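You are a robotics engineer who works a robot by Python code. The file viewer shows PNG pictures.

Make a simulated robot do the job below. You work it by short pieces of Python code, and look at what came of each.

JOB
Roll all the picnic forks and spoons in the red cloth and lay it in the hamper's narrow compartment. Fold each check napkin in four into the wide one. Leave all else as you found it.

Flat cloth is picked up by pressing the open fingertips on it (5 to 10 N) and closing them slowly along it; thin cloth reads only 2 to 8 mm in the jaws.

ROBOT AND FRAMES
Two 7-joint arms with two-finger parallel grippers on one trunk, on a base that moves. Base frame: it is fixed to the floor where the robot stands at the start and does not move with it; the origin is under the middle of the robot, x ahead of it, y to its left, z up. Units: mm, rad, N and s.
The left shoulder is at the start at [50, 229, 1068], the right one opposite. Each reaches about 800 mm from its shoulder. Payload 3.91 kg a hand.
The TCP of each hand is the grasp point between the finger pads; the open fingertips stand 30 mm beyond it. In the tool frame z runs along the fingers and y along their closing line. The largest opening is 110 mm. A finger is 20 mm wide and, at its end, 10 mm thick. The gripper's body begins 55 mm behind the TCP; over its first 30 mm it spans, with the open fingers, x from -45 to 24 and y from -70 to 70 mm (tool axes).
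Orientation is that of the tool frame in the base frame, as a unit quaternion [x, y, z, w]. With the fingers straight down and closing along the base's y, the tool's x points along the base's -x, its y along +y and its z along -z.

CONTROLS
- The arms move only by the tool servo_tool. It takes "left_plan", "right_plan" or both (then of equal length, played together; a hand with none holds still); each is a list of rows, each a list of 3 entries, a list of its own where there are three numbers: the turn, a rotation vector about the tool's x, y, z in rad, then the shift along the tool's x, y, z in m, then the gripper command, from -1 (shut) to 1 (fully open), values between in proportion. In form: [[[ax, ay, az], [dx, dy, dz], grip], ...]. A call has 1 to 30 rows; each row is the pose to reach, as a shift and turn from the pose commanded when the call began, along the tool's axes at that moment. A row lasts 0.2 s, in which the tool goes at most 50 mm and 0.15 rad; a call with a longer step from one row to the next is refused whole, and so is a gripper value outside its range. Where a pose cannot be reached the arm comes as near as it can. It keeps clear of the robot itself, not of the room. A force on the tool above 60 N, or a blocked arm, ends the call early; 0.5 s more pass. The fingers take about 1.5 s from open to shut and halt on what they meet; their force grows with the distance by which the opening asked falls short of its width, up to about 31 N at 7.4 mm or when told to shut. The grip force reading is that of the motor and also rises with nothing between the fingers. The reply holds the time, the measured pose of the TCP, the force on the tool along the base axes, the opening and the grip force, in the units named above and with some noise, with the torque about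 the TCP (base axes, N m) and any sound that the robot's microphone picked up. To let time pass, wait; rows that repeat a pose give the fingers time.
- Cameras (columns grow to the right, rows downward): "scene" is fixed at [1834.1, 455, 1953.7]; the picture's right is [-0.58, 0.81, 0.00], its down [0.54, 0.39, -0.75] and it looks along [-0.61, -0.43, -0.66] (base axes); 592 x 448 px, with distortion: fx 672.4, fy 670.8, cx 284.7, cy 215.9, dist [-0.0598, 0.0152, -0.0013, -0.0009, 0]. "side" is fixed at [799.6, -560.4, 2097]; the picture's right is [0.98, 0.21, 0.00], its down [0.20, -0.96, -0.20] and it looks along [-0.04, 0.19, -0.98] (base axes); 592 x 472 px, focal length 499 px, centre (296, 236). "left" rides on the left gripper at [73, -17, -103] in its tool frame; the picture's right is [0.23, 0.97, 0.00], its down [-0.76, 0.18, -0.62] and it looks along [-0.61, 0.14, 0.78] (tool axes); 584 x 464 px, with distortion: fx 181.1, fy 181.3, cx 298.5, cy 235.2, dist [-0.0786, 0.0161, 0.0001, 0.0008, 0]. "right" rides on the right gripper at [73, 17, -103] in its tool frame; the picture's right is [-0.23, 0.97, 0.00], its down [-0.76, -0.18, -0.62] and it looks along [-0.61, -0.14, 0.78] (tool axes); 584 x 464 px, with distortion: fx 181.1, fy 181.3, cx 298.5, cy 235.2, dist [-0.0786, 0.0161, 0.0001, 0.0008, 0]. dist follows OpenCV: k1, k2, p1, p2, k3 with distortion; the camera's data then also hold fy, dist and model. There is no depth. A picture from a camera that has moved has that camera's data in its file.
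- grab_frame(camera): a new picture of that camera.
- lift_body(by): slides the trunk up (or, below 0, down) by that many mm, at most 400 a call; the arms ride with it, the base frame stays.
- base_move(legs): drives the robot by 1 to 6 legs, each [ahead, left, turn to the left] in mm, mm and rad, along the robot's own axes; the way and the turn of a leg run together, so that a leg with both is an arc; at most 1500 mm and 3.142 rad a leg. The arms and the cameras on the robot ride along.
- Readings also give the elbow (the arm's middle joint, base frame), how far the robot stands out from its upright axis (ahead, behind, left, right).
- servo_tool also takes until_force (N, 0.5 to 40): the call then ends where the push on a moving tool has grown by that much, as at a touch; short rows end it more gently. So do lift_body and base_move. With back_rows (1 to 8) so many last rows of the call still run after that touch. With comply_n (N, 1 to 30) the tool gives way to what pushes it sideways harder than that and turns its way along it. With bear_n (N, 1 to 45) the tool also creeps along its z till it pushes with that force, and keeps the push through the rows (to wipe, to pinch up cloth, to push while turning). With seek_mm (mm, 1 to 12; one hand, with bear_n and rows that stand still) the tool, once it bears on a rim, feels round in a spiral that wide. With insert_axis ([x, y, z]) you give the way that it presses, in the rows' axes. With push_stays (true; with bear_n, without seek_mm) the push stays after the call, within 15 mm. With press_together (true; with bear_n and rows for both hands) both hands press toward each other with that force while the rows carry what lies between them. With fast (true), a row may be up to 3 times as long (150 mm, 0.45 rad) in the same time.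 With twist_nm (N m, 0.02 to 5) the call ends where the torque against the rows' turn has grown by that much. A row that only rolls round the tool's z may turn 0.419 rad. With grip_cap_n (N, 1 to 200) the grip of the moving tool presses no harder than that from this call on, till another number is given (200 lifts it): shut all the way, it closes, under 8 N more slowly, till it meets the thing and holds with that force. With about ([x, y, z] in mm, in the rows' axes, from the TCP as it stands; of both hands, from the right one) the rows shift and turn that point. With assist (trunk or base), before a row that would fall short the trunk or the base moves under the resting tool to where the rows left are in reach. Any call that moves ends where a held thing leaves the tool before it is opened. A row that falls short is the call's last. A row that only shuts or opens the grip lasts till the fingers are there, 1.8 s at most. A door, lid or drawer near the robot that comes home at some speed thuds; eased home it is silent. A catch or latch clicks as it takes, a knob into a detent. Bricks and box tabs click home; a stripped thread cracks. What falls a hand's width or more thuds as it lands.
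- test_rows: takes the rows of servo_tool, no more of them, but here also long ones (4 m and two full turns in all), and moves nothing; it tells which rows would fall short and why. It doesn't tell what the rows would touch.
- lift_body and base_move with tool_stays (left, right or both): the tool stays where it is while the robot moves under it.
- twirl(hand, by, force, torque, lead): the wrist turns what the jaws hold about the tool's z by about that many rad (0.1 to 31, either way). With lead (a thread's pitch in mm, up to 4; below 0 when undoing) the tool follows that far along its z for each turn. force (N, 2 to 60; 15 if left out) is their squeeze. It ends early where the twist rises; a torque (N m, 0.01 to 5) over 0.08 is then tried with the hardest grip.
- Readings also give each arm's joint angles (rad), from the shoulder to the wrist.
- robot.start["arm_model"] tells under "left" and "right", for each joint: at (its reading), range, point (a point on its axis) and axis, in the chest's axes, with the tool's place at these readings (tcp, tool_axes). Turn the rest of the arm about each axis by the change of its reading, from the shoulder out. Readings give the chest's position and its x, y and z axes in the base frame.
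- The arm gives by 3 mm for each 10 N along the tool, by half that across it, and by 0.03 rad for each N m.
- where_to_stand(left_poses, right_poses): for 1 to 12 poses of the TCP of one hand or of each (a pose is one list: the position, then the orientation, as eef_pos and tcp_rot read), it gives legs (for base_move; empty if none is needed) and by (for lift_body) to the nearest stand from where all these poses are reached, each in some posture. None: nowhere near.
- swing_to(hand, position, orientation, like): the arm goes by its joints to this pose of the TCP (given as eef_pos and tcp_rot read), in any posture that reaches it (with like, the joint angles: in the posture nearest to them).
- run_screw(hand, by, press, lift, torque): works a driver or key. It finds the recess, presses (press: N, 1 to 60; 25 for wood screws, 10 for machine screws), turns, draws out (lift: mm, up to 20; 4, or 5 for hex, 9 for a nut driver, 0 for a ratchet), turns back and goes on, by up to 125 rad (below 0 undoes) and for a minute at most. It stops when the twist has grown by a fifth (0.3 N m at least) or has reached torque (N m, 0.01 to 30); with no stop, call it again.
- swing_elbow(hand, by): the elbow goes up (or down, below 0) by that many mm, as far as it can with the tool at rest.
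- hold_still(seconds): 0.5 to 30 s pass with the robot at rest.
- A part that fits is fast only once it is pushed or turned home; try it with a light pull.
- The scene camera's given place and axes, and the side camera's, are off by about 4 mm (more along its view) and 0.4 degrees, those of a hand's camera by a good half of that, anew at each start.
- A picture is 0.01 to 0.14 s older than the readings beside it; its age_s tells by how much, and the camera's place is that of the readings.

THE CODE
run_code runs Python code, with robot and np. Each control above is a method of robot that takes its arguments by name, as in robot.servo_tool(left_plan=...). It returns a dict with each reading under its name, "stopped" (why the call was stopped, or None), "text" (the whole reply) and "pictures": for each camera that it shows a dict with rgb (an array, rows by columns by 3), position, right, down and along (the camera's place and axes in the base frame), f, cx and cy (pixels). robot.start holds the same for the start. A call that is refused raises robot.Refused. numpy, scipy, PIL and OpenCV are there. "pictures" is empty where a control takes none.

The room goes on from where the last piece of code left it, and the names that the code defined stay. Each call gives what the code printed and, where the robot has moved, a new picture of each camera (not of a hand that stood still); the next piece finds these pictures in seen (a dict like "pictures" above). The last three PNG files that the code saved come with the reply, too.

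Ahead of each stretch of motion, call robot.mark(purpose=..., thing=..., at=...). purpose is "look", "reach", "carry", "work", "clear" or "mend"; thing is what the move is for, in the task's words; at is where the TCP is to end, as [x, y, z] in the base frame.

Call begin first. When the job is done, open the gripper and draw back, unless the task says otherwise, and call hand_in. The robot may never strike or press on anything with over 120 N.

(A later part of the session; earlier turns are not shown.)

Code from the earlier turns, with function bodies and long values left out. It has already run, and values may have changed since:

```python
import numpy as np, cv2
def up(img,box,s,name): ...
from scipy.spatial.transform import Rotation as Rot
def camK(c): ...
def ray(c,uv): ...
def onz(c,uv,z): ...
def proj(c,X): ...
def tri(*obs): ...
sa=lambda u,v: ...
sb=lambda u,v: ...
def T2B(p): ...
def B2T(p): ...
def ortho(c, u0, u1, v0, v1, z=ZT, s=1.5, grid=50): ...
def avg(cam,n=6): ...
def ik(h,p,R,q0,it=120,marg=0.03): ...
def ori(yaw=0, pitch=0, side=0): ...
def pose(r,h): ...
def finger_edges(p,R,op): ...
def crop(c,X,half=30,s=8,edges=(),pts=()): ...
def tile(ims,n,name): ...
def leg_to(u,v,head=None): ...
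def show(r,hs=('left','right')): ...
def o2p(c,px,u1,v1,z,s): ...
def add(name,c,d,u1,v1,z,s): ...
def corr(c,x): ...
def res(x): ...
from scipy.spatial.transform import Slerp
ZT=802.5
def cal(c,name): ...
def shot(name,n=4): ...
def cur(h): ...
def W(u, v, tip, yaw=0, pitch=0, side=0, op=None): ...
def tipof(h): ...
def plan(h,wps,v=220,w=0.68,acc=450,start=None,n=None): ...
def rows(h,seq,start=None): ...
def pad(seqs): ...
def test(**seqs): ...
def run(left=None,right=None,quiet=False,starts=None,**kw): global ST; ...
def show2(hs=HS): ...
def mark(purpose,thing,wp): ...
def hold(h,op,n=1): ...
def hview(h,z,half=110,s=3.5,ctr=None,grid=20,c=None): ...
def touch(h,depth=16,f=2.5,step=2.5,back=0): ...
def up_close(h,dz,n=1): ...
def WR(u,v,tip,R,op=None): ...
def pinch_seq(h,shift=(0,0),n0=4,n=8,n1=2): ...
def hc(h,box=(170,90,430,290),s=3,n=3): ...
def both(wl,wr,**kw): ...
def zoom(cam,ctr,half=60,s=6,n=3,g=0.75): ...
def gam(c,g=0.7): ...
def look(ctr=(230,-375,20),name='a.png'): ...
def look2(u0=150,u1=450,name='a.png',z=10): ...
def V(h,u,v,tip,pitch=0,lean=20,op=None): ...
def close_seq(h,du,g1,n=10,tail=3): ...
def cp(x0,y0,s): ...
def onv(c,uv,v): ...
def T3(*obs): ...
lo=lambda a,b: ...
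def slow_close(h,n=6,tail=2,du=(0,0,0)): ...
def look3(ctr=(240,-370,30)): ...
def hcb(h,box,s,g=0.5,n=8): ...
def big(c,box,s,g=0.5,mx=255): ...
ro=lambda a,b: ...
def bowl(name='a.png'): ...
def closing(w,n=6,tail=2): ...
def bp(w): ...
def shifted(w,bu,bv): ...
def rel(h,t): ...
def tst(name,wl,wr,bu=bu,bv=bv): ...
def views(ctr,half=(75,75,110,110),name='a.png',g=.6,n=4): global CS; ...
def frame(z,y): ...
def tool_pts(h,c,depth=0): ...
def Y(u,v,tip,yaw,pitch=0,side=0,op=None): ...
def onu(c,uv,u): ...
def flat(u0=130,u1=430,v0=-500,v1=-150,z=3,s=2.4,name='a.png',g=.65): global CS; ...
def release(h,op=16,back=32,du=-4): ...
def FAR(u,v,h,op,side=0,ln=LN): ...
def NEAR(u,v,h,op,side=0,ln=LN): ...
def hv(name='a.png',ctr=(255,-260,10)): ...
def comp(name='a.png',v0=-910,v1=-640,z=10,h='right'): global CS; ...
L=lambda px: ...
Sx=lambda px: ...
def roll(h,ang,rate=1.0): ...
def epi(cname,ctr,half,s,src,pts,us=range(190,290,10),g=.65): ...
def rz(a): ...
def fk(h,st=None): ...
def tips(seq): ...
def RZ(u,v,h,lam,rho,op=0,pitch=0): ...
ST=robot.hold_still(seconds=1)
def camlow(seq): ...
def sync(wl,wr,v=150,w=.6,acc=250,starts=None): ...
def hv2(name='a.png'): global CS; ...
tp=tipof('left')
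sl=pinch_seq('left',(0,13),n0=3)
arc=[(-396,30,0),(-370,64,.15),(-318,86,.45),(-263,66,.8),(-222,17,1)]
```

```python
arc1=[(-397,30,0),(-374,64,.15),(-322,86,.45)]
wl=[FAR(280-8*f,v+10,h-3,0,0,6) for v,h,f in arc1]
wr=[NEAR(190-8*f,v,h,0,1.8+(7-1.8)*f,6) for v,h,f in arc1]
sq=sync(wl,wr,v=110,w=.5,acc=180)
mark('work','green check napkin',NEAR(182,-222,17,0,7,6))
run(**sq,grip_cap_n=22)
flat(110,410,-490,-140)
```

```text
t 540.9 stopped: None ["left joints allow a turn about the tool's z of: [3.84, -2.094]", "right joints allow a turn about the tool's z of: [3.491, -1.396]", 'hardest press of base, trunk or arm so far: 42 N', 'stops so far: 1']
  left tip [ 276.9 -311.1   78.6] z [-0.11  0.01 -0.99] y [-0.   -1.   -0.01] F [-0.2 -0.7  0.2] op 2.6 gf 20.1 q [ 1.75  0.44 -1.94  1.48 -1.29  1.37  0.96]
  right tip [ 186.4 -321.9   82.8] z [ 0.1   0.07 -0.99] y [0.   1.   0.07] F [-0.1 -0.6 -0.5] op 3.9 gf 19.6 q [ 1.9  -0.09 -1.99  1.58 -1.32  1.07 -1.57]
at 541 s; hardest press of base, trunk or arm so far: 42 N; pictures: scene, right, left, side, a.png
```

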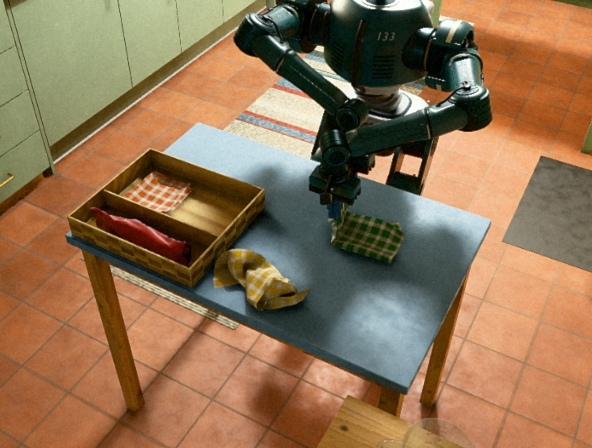

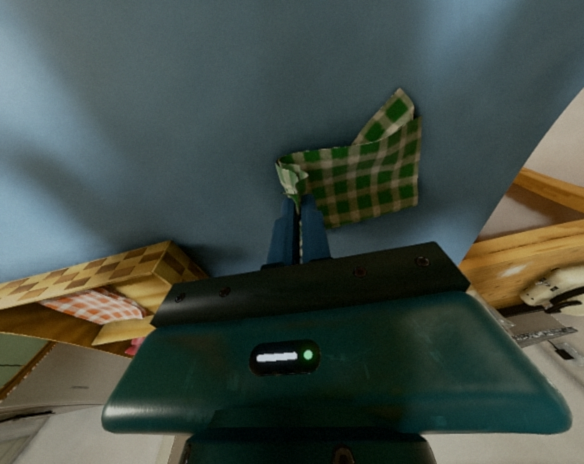

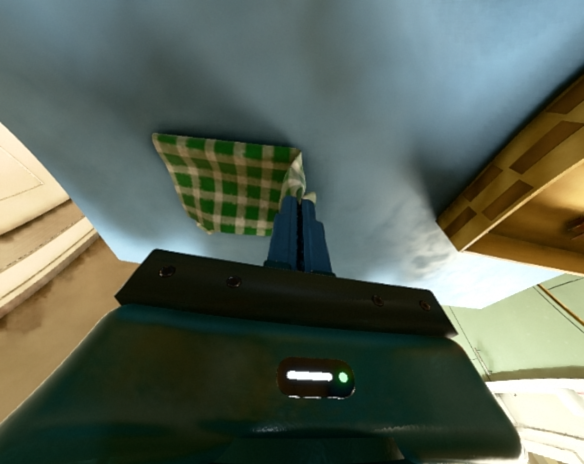

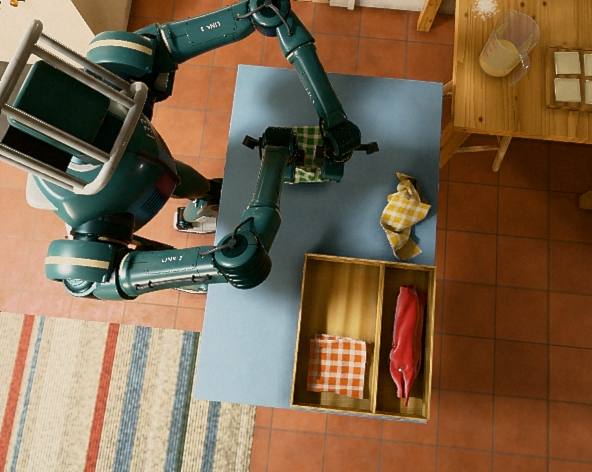

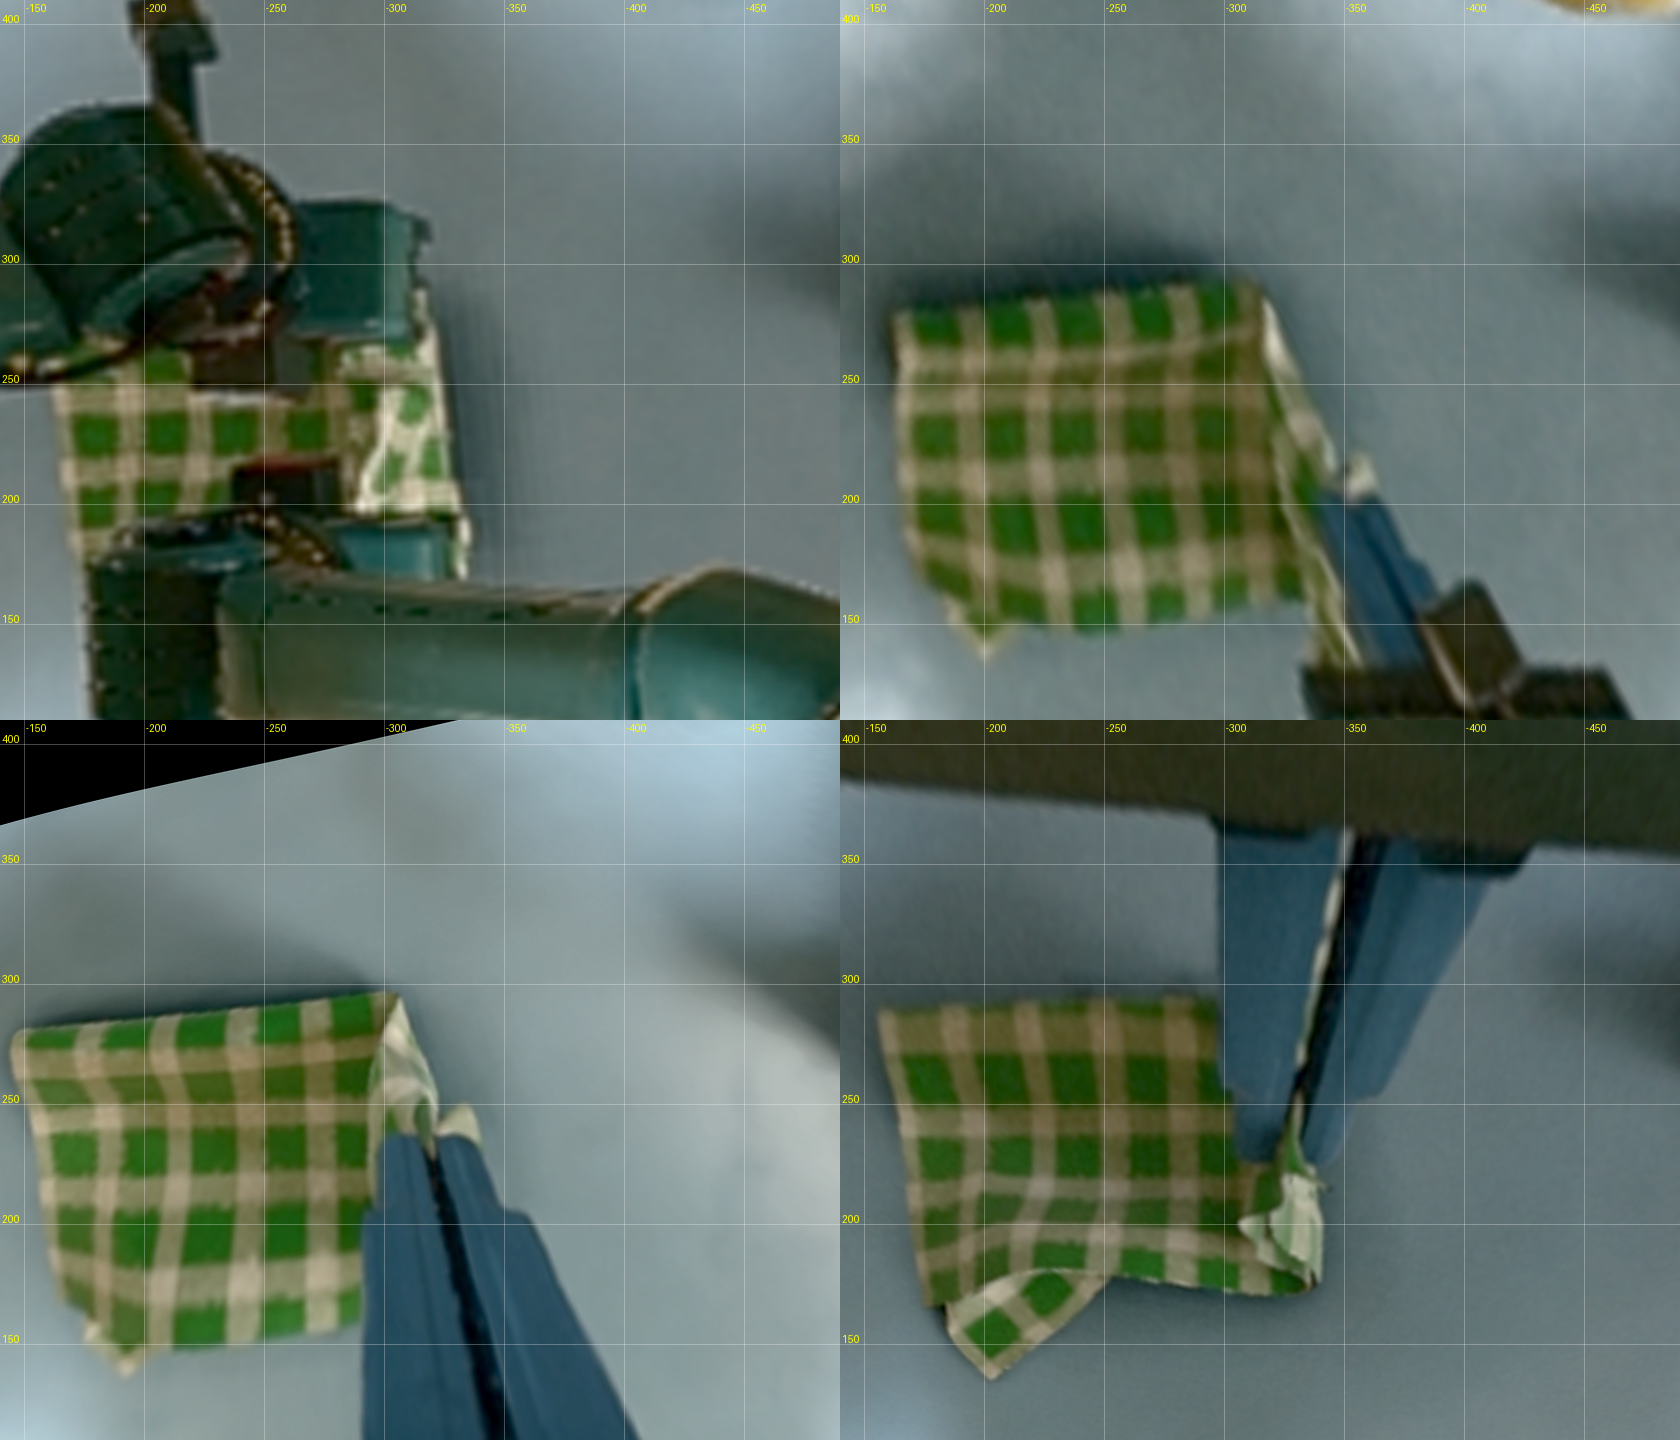

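```python
wl=[FAR(276,-250,64,0,0,6),FAR(274,-206,17,0,0,6)]
wr=[NEAR(185,-266,67,0,6,6),NEAR(183,-223,20,0,7,6)]
sq=sync(wl,wr,v=110,w=.5,acc=180);test(**sq)
run(**sq)
flat(110,410,-420,-100)
```

```text
8 rows: every row is in reach
t 543.0 stopped: None ["left joints allow a turn about the tool's z of: [3.665, -2.269]", "right joints allow a turn about the tool's z of: [4.538, -1.396]", 'hardest press of base, trunk or arm so far: 42 N', 'stops so far: 1']
  left tip [ 273.1 -206.1   17.9] z [-0.11 -0.   -0.99] y [ 0.01 -1.    0.  ] F [ 0.1 -0.7  0.3] op 2.6 gf 19.7 q [ 1.69  0.68 -2.03  1.53 -1.38  1.26  0.78]
  right tip [ 183.3 -223.    19.8] z [ 0.11  0.12 -0.99] y [-0.    0.99  0.12] F [ 0.2 -0.4 -0.5] op 3.9 gf 19.9 q [ 1.63 -0.36 -1.95  1.19 -1.47  1.1  -1.59]
at 543 s; hardest press of base, trunk or arm so far: 42 N; pictures: scene, right, left, side, a.png
```

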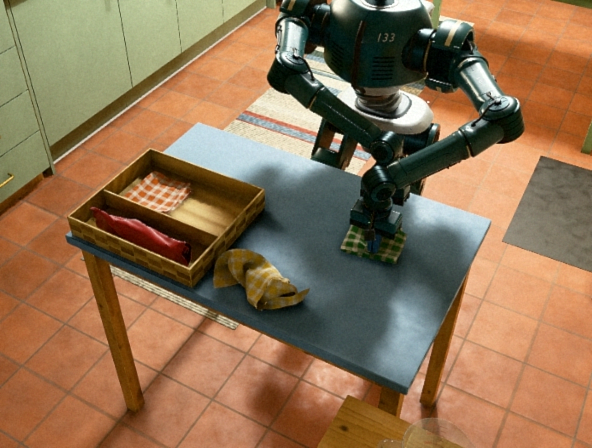

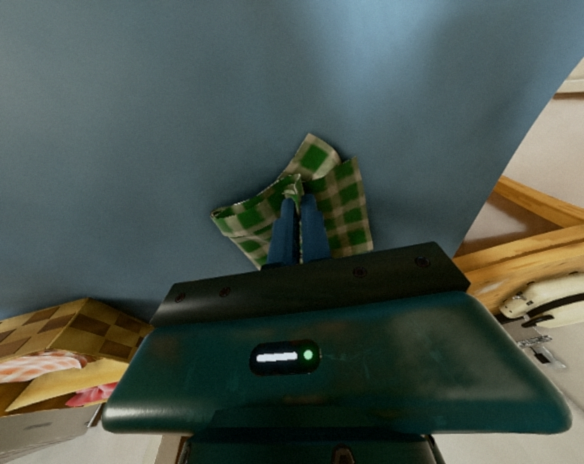

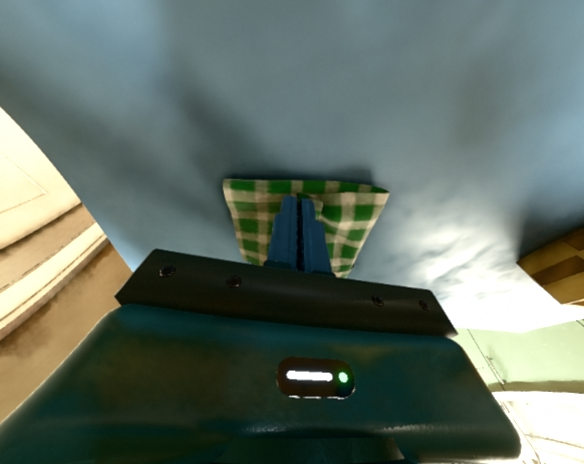

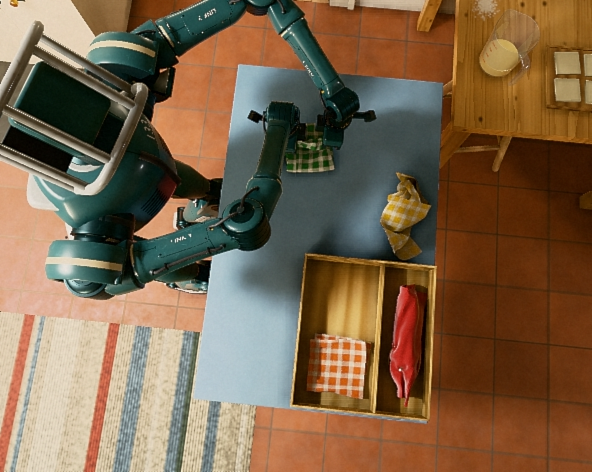

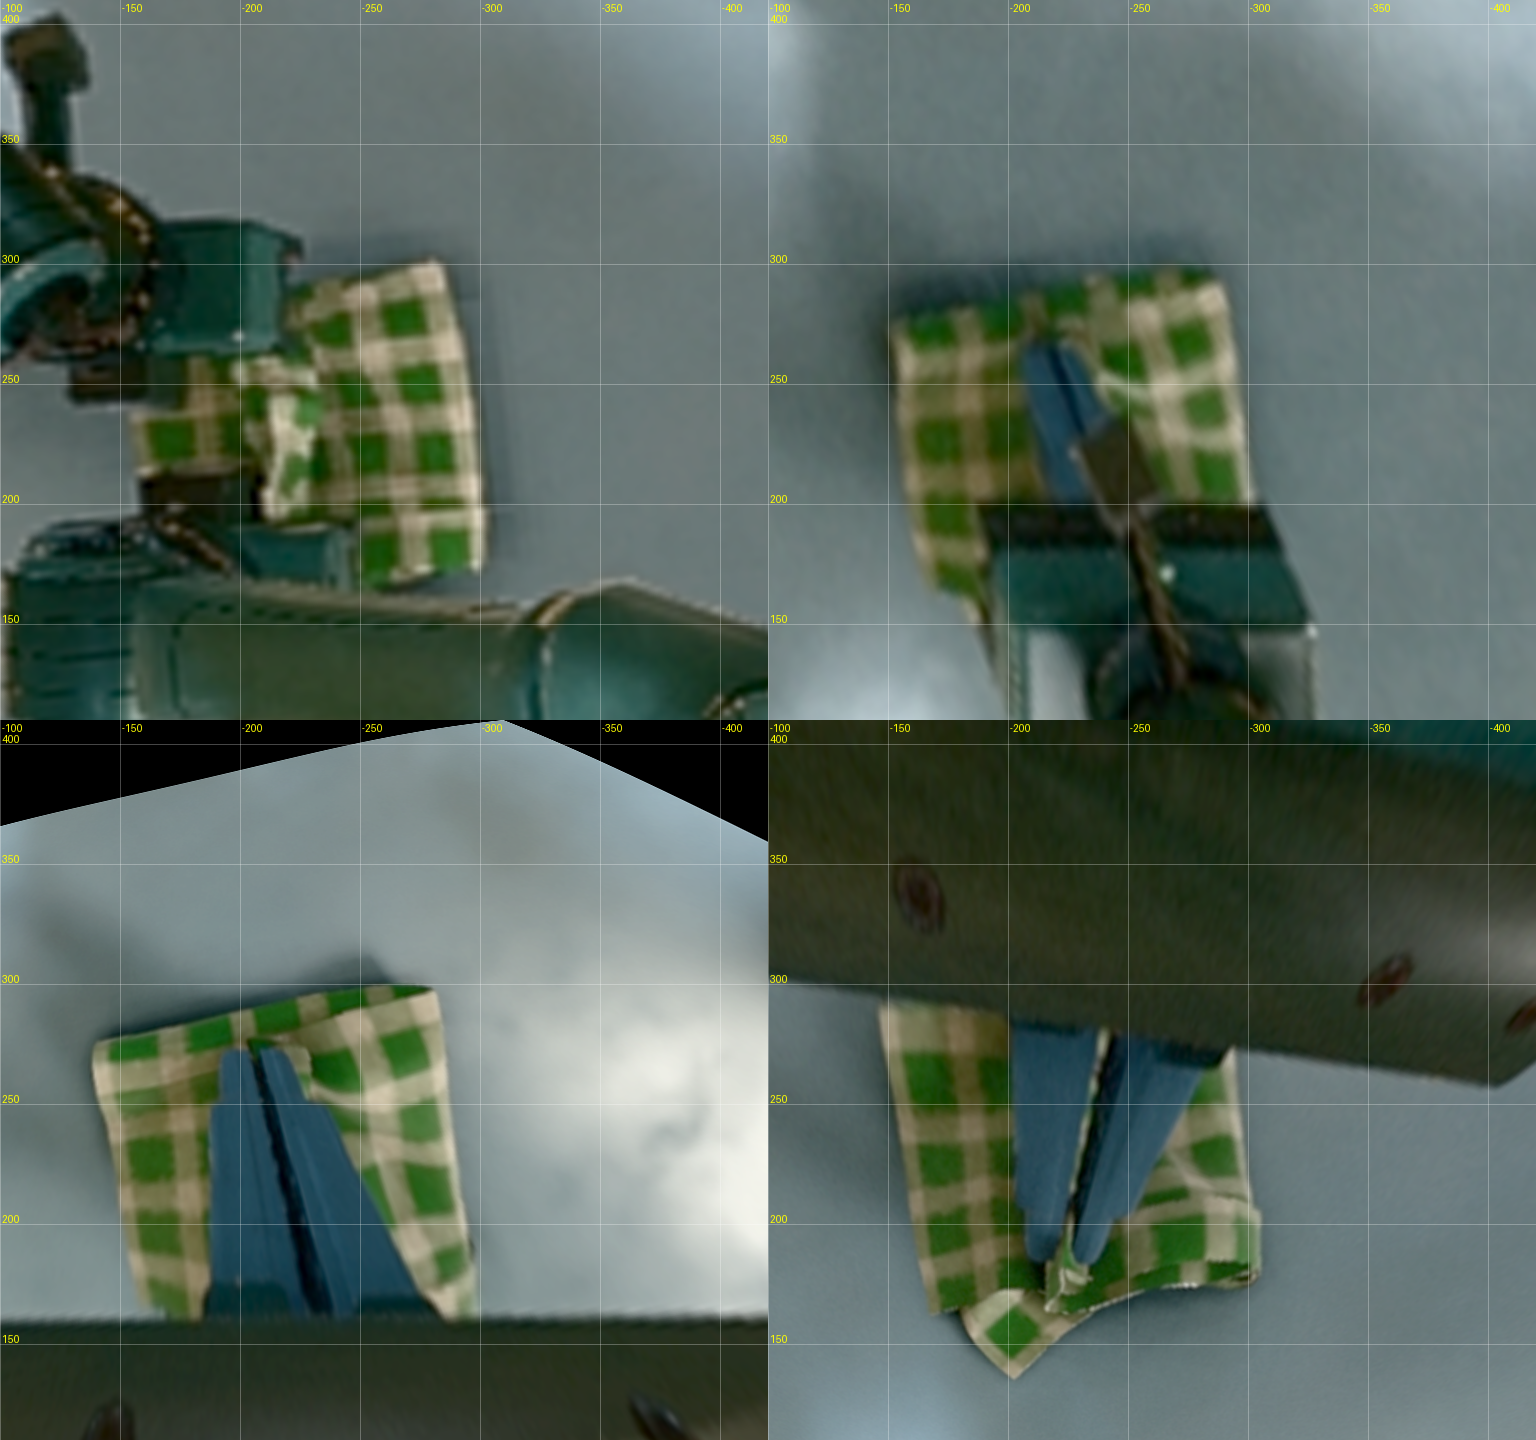

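```python
CY={k:shot(k,10) for k in('side','scene')}
X=T2B([495,-385,ZT+20])
tile([crop(gam(CY['side'],.7),X,55,9),crop(gam(CY['scene'],.6),X,55,9)],2,'a.png')
```

```text
at 543 s; hardest press of base, trunk or arm so far: 42 N; pictures: a.png
```

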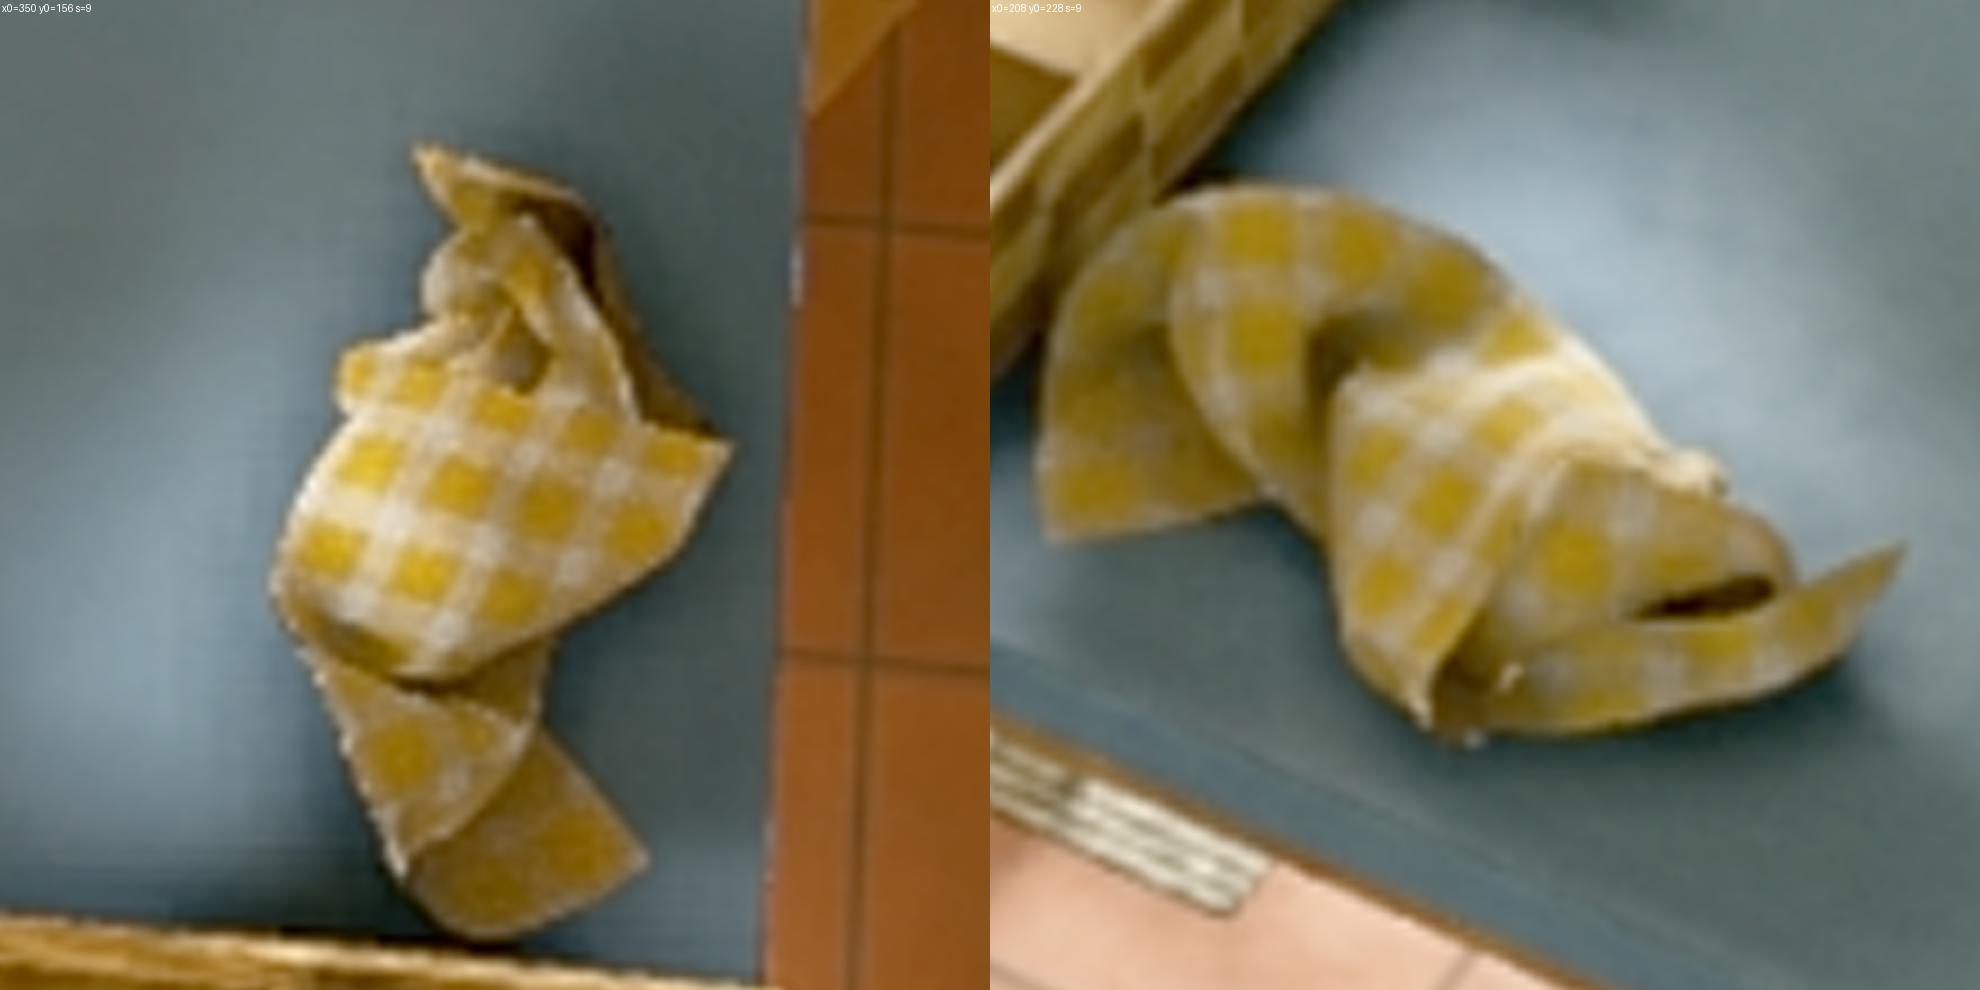

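```python
fs=cp(350,156,9);fc=cp(208,228,9)
for nm,a,b in [('cornerL',(418,148),(1908,541)),('flat',(648,858),(1050,540)),('far',(732,447),(1425,715)),('lump',(345,358),(1715,465)),('hemL',(575,193),(1720,622)),('lobe',(398,868),(1185,205))]:
    print(nm,T3((CY['side'],fs(*a)),(CY['scene'],fc(b[0]-990,b[1]))))
```

```text
cornerL (array([ 464.2, -283.7,   28.9]), [0.4, 0.4])
flat (array([ 548.7, -484.7,    2.7]), [0.3, 0.3])
far (array([ 563.5, -363.5,   18.8]), [0.5, 0.5])
lump (array([ 450.2, -345.4,   11.4]), [0.5, 0.5])
hemL (array([ 512.9, -302.4,   38.8]), [6.7, 6.7])
lobe (array([ 466.2, -499.1,   44. ]), [4.0, 4.0])
at 543 s; hardest press of base, trunk or arm so far: 42 N; pictures: none, as the robot has not moved
```

```python
RY=frame((0.62,-0.35,-0.70),(-0.49,-0.87,0));print(RY.round(2))
wl=[FAR(272,-198,19,0,0,6),FAR(270,-181,21,40,0,6),FAR(272,-176,60,40,0,4),W(335,-175,115,170,18,-8,34),WR(400,-205,105,RY,30)]
wr=[NEAR(183,-220,21,0,8,6),NEAR(182,-204,22,40,12,6),NEAR(182,-206,60,40,12,5),W(205,-255,85,4,2,13,32),W(232,-290,62,7,0,13,27)]
s1=sync(wl[:1],wr[:1],v=60,acc=200)
s2={'left':[(wl[0][0]+(wl[1][0]-wl[0][0])*k/4,wl[1][1],10.*k) for k in (1,2,3,4)],'right':[(wr[0][0]+(wr[1][0]-wr[0][0])*k/4,Slerp([0,1],Rot.from_matrix([wr[0][1],wr[1][1]]))(k/4).as_matrix(),10.*k) for k in (1,2,3,4)]}
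s3=sync(wl[2:],wr[2:],v=150,w=.62,acc=300,starts={h:s2[h][-1] for h in s2})
sq={h:s1[h]+s2[h]+s3[h] for h in s1}
tl,tr=tips(sq['left']),tips(sq['right']);print(np.c_[tl,tr].round(0)[::2]);test(**sq)
def boxpts(wp):
    p,R,_=wp
    g=[(x,y,z) for x in(-45,-10,24) for y in np.linspace(-70,70,7) for z in(-55,-85,-115)]+[(x,y,z) for x in(55,90) for y in(-30,30) for z in(-90,-125)]+[(45*np.cos(a),45*np.sin(a),z) for a in np.linspace(0,6.28,9) for z in(-150,-190,-225)]
    return p+np.array(g)@R.T
def gap(sq): return [round(np.linalg.norm(boxpts(a)[:,None]-boxpts(b)[None],axis=2).min()) for a,b in zip(sq['left'],sq['right'])]
print(gap(sq))
```

```text
[[ 0.61 -0.49  0.62]
 [-0.34 -0.87 -0.35]
 [ 0.71  0.   -0.7 ]]
[[ 273. -202.   18.  183. -222.   20.]
 [ 272. -194.   20.  183. -216.   21.]
 [ 270. -185.   20.  182. -208.   22.]
 [ 270. -180.   30.  182. -204.   31.]
 [ 277. -176.   73.  183. -210.   67.]
 [ 314. -175.  108.  197. -240.   82.]
 [ 347. -176.  115.  210. -263.   85.]
 [ 375. -187.  113.  221. -279.   79.]
 [ 396. -202.  107.  230. -289.   66.]]
18 rows: every row is in reach
[19, 21, 20, 19, 18, 17, 16, 14, 13, 9, 6, 5, 7, 16, 16, 21, 25, 27]
at 543 s; hardest press of base, trunk or arm so far: 42 N; pictures: scene, side
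```

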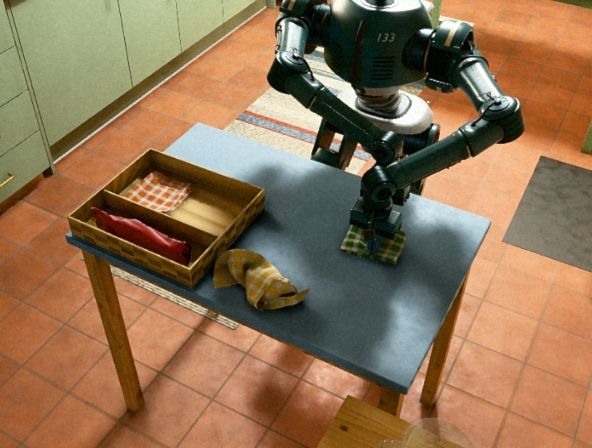

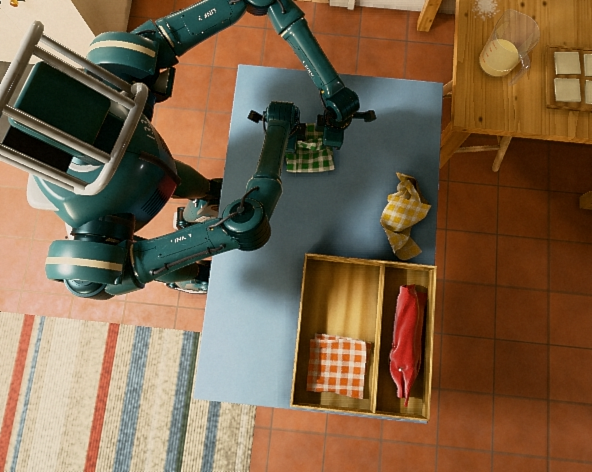

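```python
wl=wl[:2]+[FAR(277,-174,60,40,0,6),W(345,-140,110,172,10,-8,34),WR(400,-165,105,RY,30)]
wr=wr[:2]+[NEAR(180,-207,60,40,12,6),W(186,-262,82,4,5,13,32),W(232,-290,62,7,0,13,27)]
s3=sync(wl[2:],wr[2:],v=150,w=.62,acc=300,starts={h:s2[h][-1] for h in s2})
sq={h:s1[h]+s2[h]+s3[h] for h in s1}
print(gap(sq));test(**sq)
```

```text
[19, 21, 20, 19, 18, 17, 18, 23, 29, 42, 56, 63, 66, 68, 70, 69, 64, 58]
18 rows: every row is in reach
at 543 s; hardest press of base, trunk or arm so far: 42 N; pictures: scene, side
```

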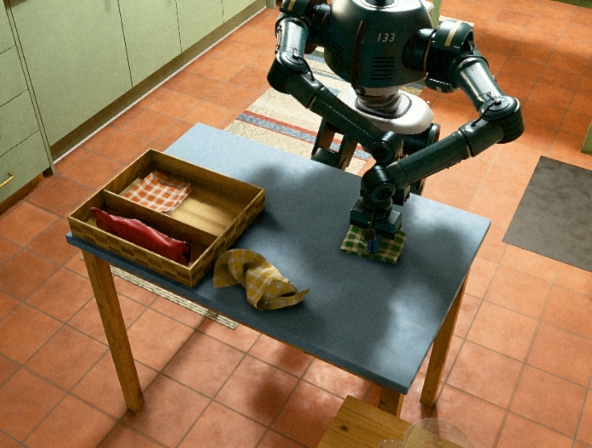

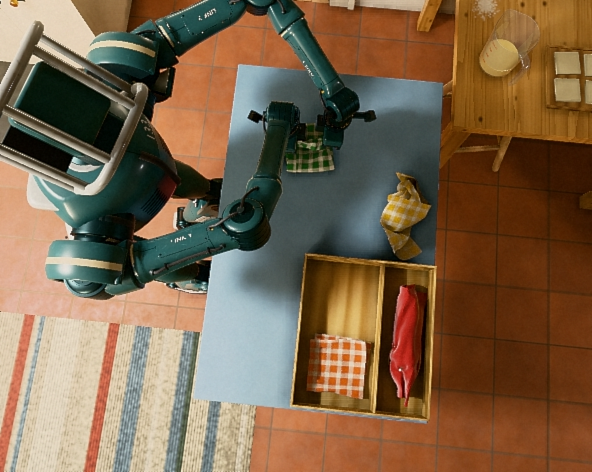

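```python
mark('clear','green check napkin',wr[-1])
run(**sq,grip_cap_n=200);print(fk('right').round(0)[3:6],fk('left').round(0)[3:6])
flat(110,410,-420,-100)
```

```text
t 547.1 stopped: None ["left joints allow a turn about the tool's z of: [3.142, -2.793]", "right joints allow a turn about the tool's z of: [5.411, -1.047]", 'hardest press of base, trunk or arm so far: 42 N', 'stops so far: 1']
  left tip [ 399.8 -165.9  104.2] z [ 0.62 -0.35 -0.7 ] y [-0.5  -0.87 -0.  ] F [-0.4 -0.2  0.8] op 30.4 gf 0.1 q [ 1.62  1.04 -1.86  1.64 -1.67  0.54  0.14]
  right tip [ 232.3 -290.4   61.6] z [-0.    0.22 -0.97] y [-0.12  0.97  0.22] F [-0.3 -0.5 -0.3] op 27.3 gf 0.0 q [ 1.64 -0.06 -1.83  1.31 -1.38  1.12 -1.94]
[[ 147. -620.  343.]
 [ 187. -533.  324.]
 [ 232. -340.  276.]] [[ 12.  59. 331.]
 [100.  23. 308.]
 [264. -88. 259.]]
at 547 s; hardest press of base, trunk or arm so far: 42 N; pictures: scene, right, left, side, a.png
```

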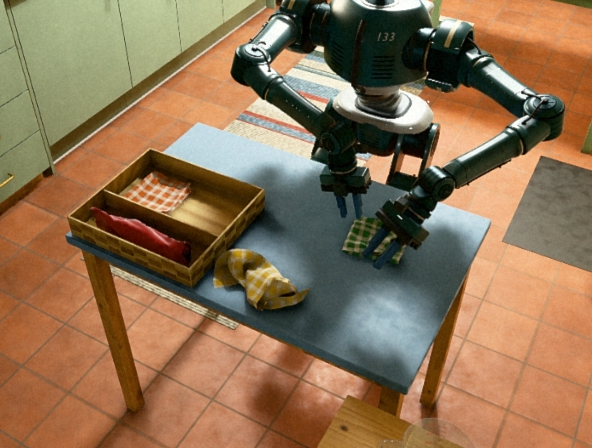

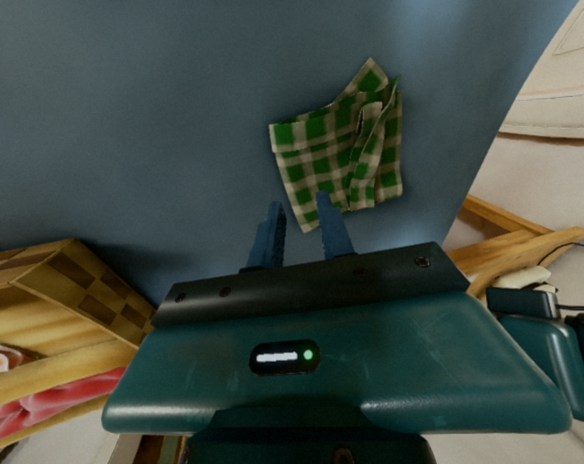

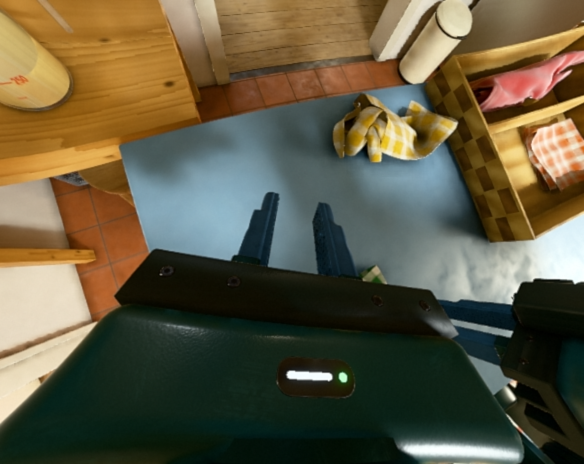

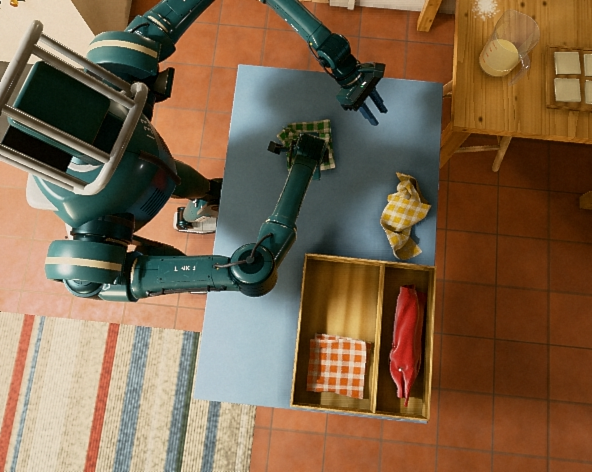

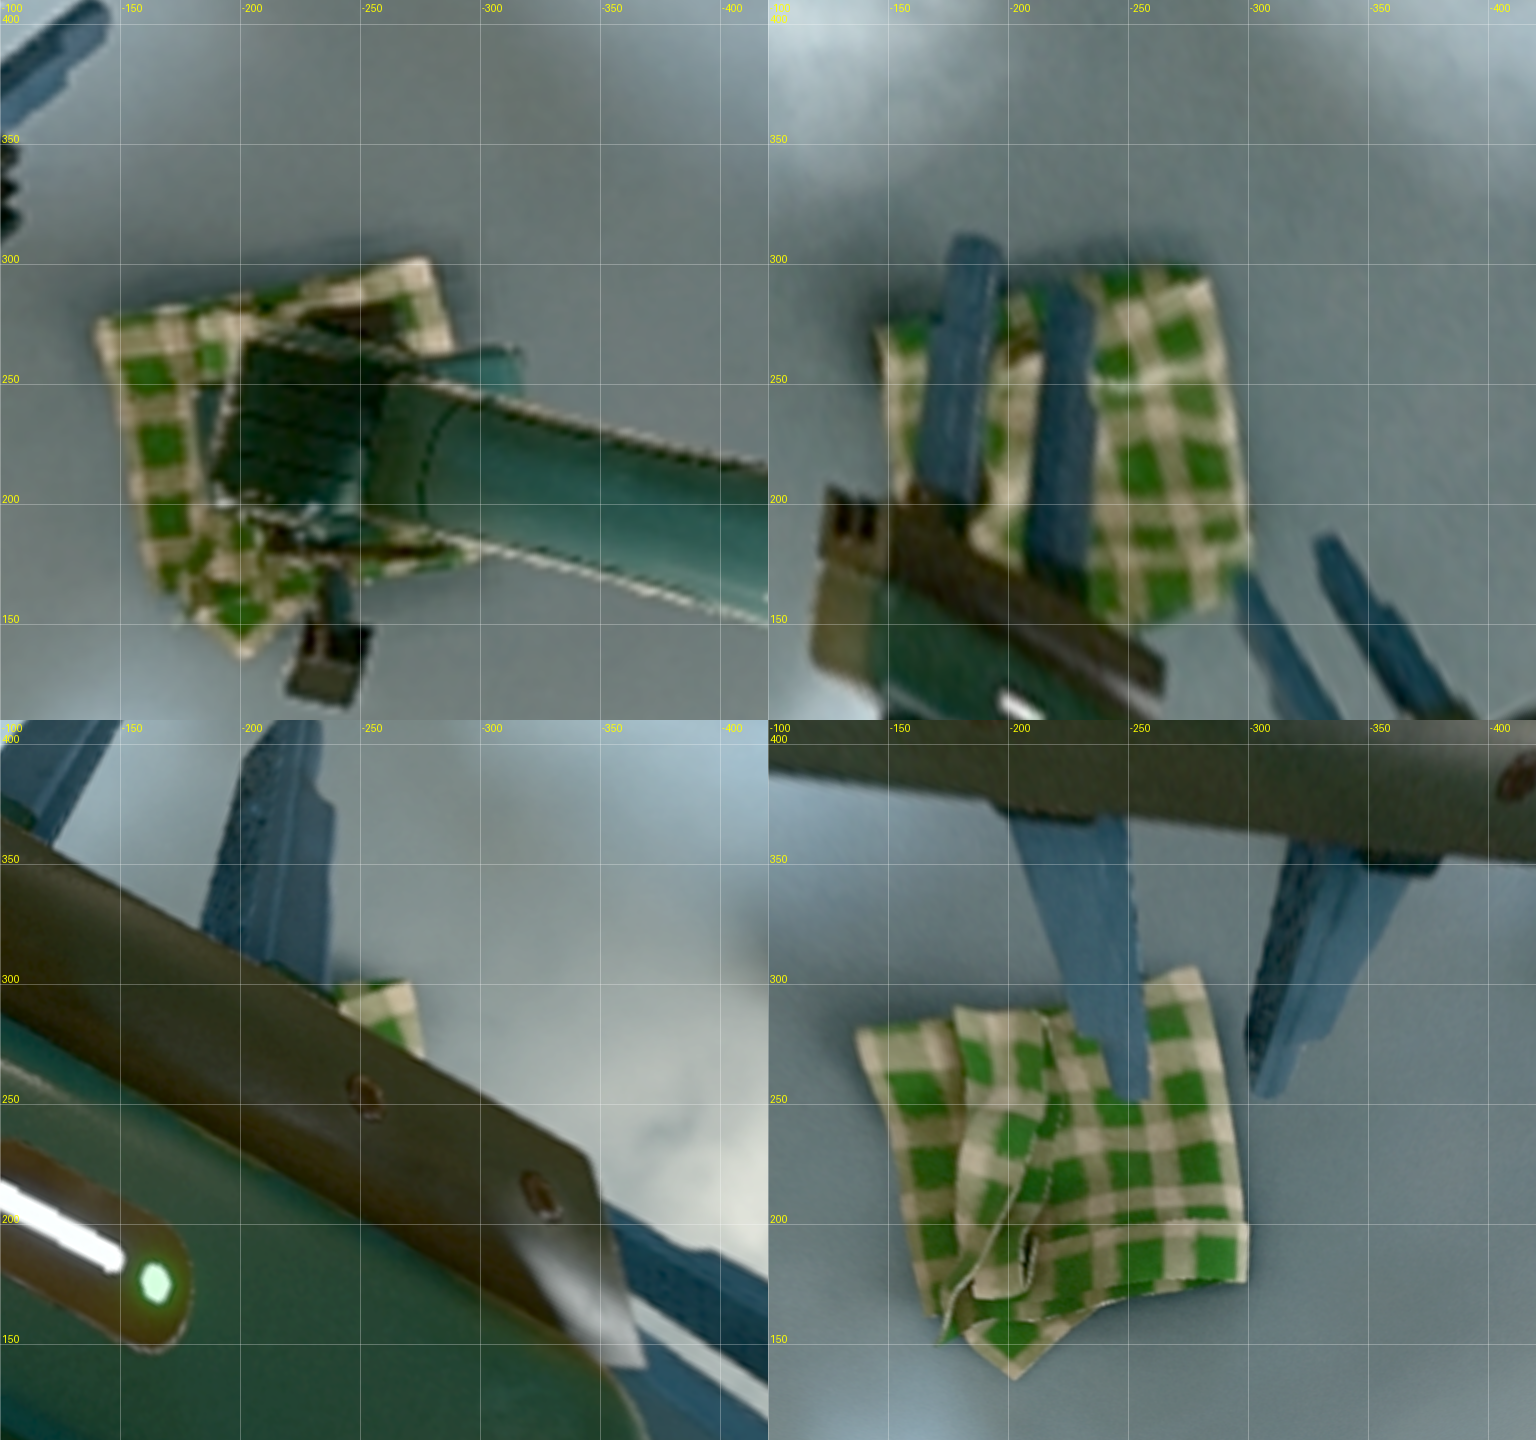

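```python
wr=[W(234,-284,30,9,0,13,26),W(234,-281,8,9,0,13,26)]
sq=plan('right',wr,v=70,acc=160)
mark('reach','green check napkin',wr[-1])
run(right=sq)
hv2()
```

```text
t 548.5 stopped: None ["right joints allow a turn about the tool's z of: [5.411, -0.873]", 'hardest press of base, trunk or arm so far: 42 N', 'stops so far: 1']
  right tip [ 233.7 -280.8    7.4] z [-0.    0.23 -0.97] y [-0.16  0.96  0.22] F [ 0.1 -0.6 -0.4] op 27.3 gf 0.0 q [ 1.53 -0.11 -1.88  1.21 -1.43  1.05 -2.  ]
at 548 s; hardest press of base, trunk or arm so far: 42 N; pictures: scene, right, side, a.png
```

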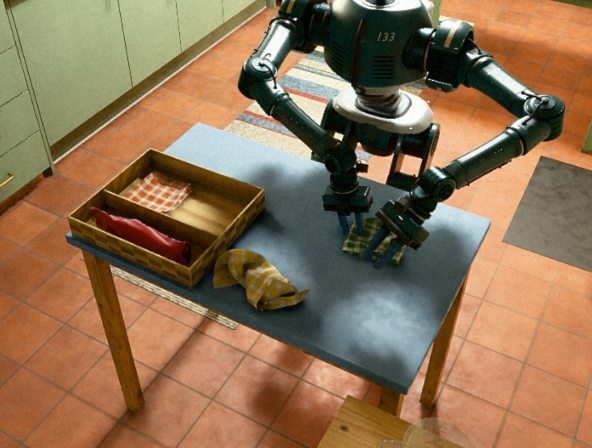

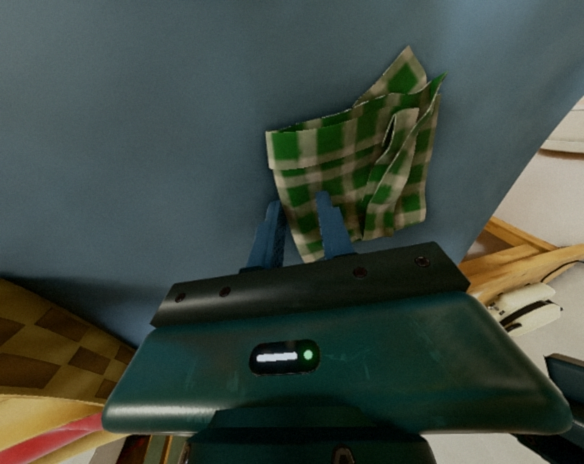

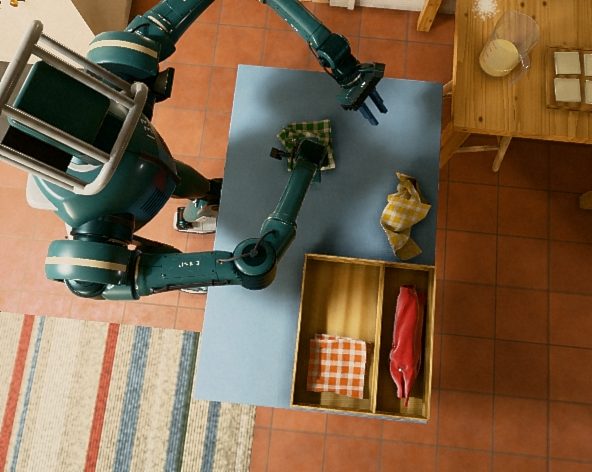

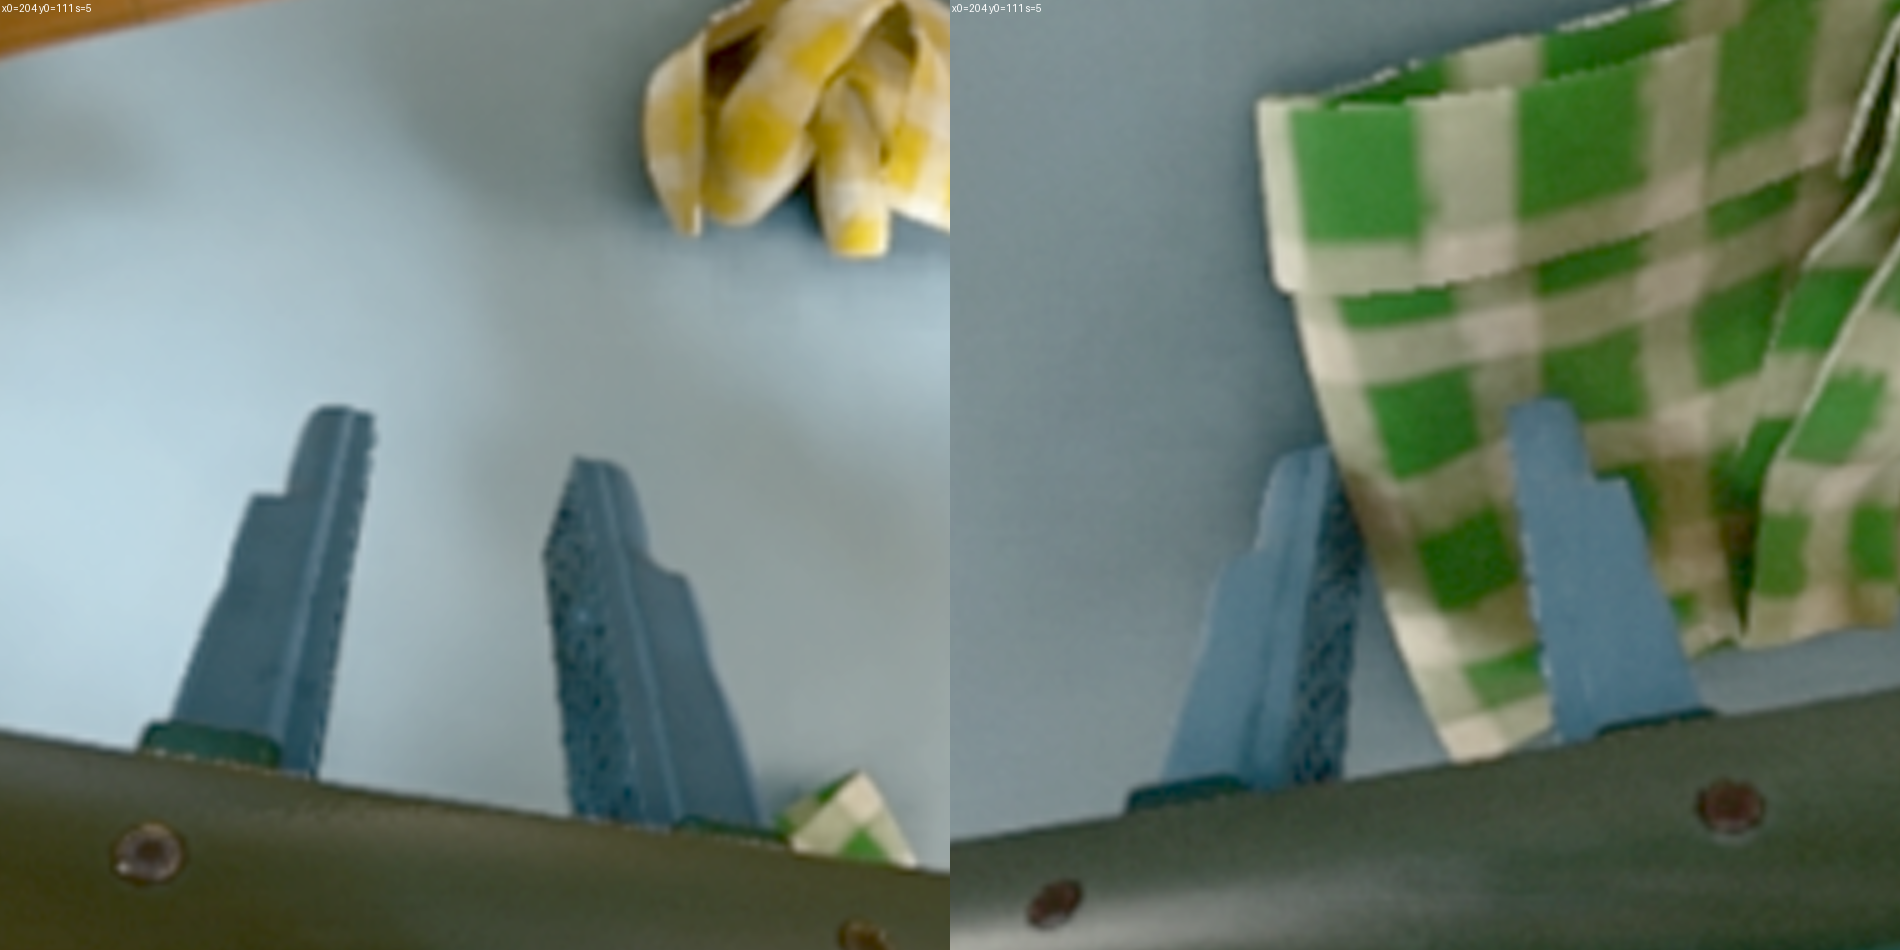

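```python
sr=pinch_seq('right',(-1.2,8),n0=2,n=6)
mark('reach','green check napkin',sr[-1])
run(right=sr,bear_n=4)
hv2()
```

```text
t 550.6 stopped: None ["right joints allow a turn about the tool's z of: [5.236, -0.873]", 'hardest press of base, trunk or arm so far: 42 N', 'stops so far: 1']
  right tip [ 233.  -271.4    3.4] z [ 0.    0.22 -0.97] y [-0.16  0.96  0.22] F [-0.1 -1.9  4.9] op 1.8 gf 30.8 q [ 1.52 -0.15 -1.88  1.17 -1.43  1.05 -2.01]
at 551 s; hardest press of base, trunk or arm so far: 42 N; pictures: scene, right, side, a.png
```

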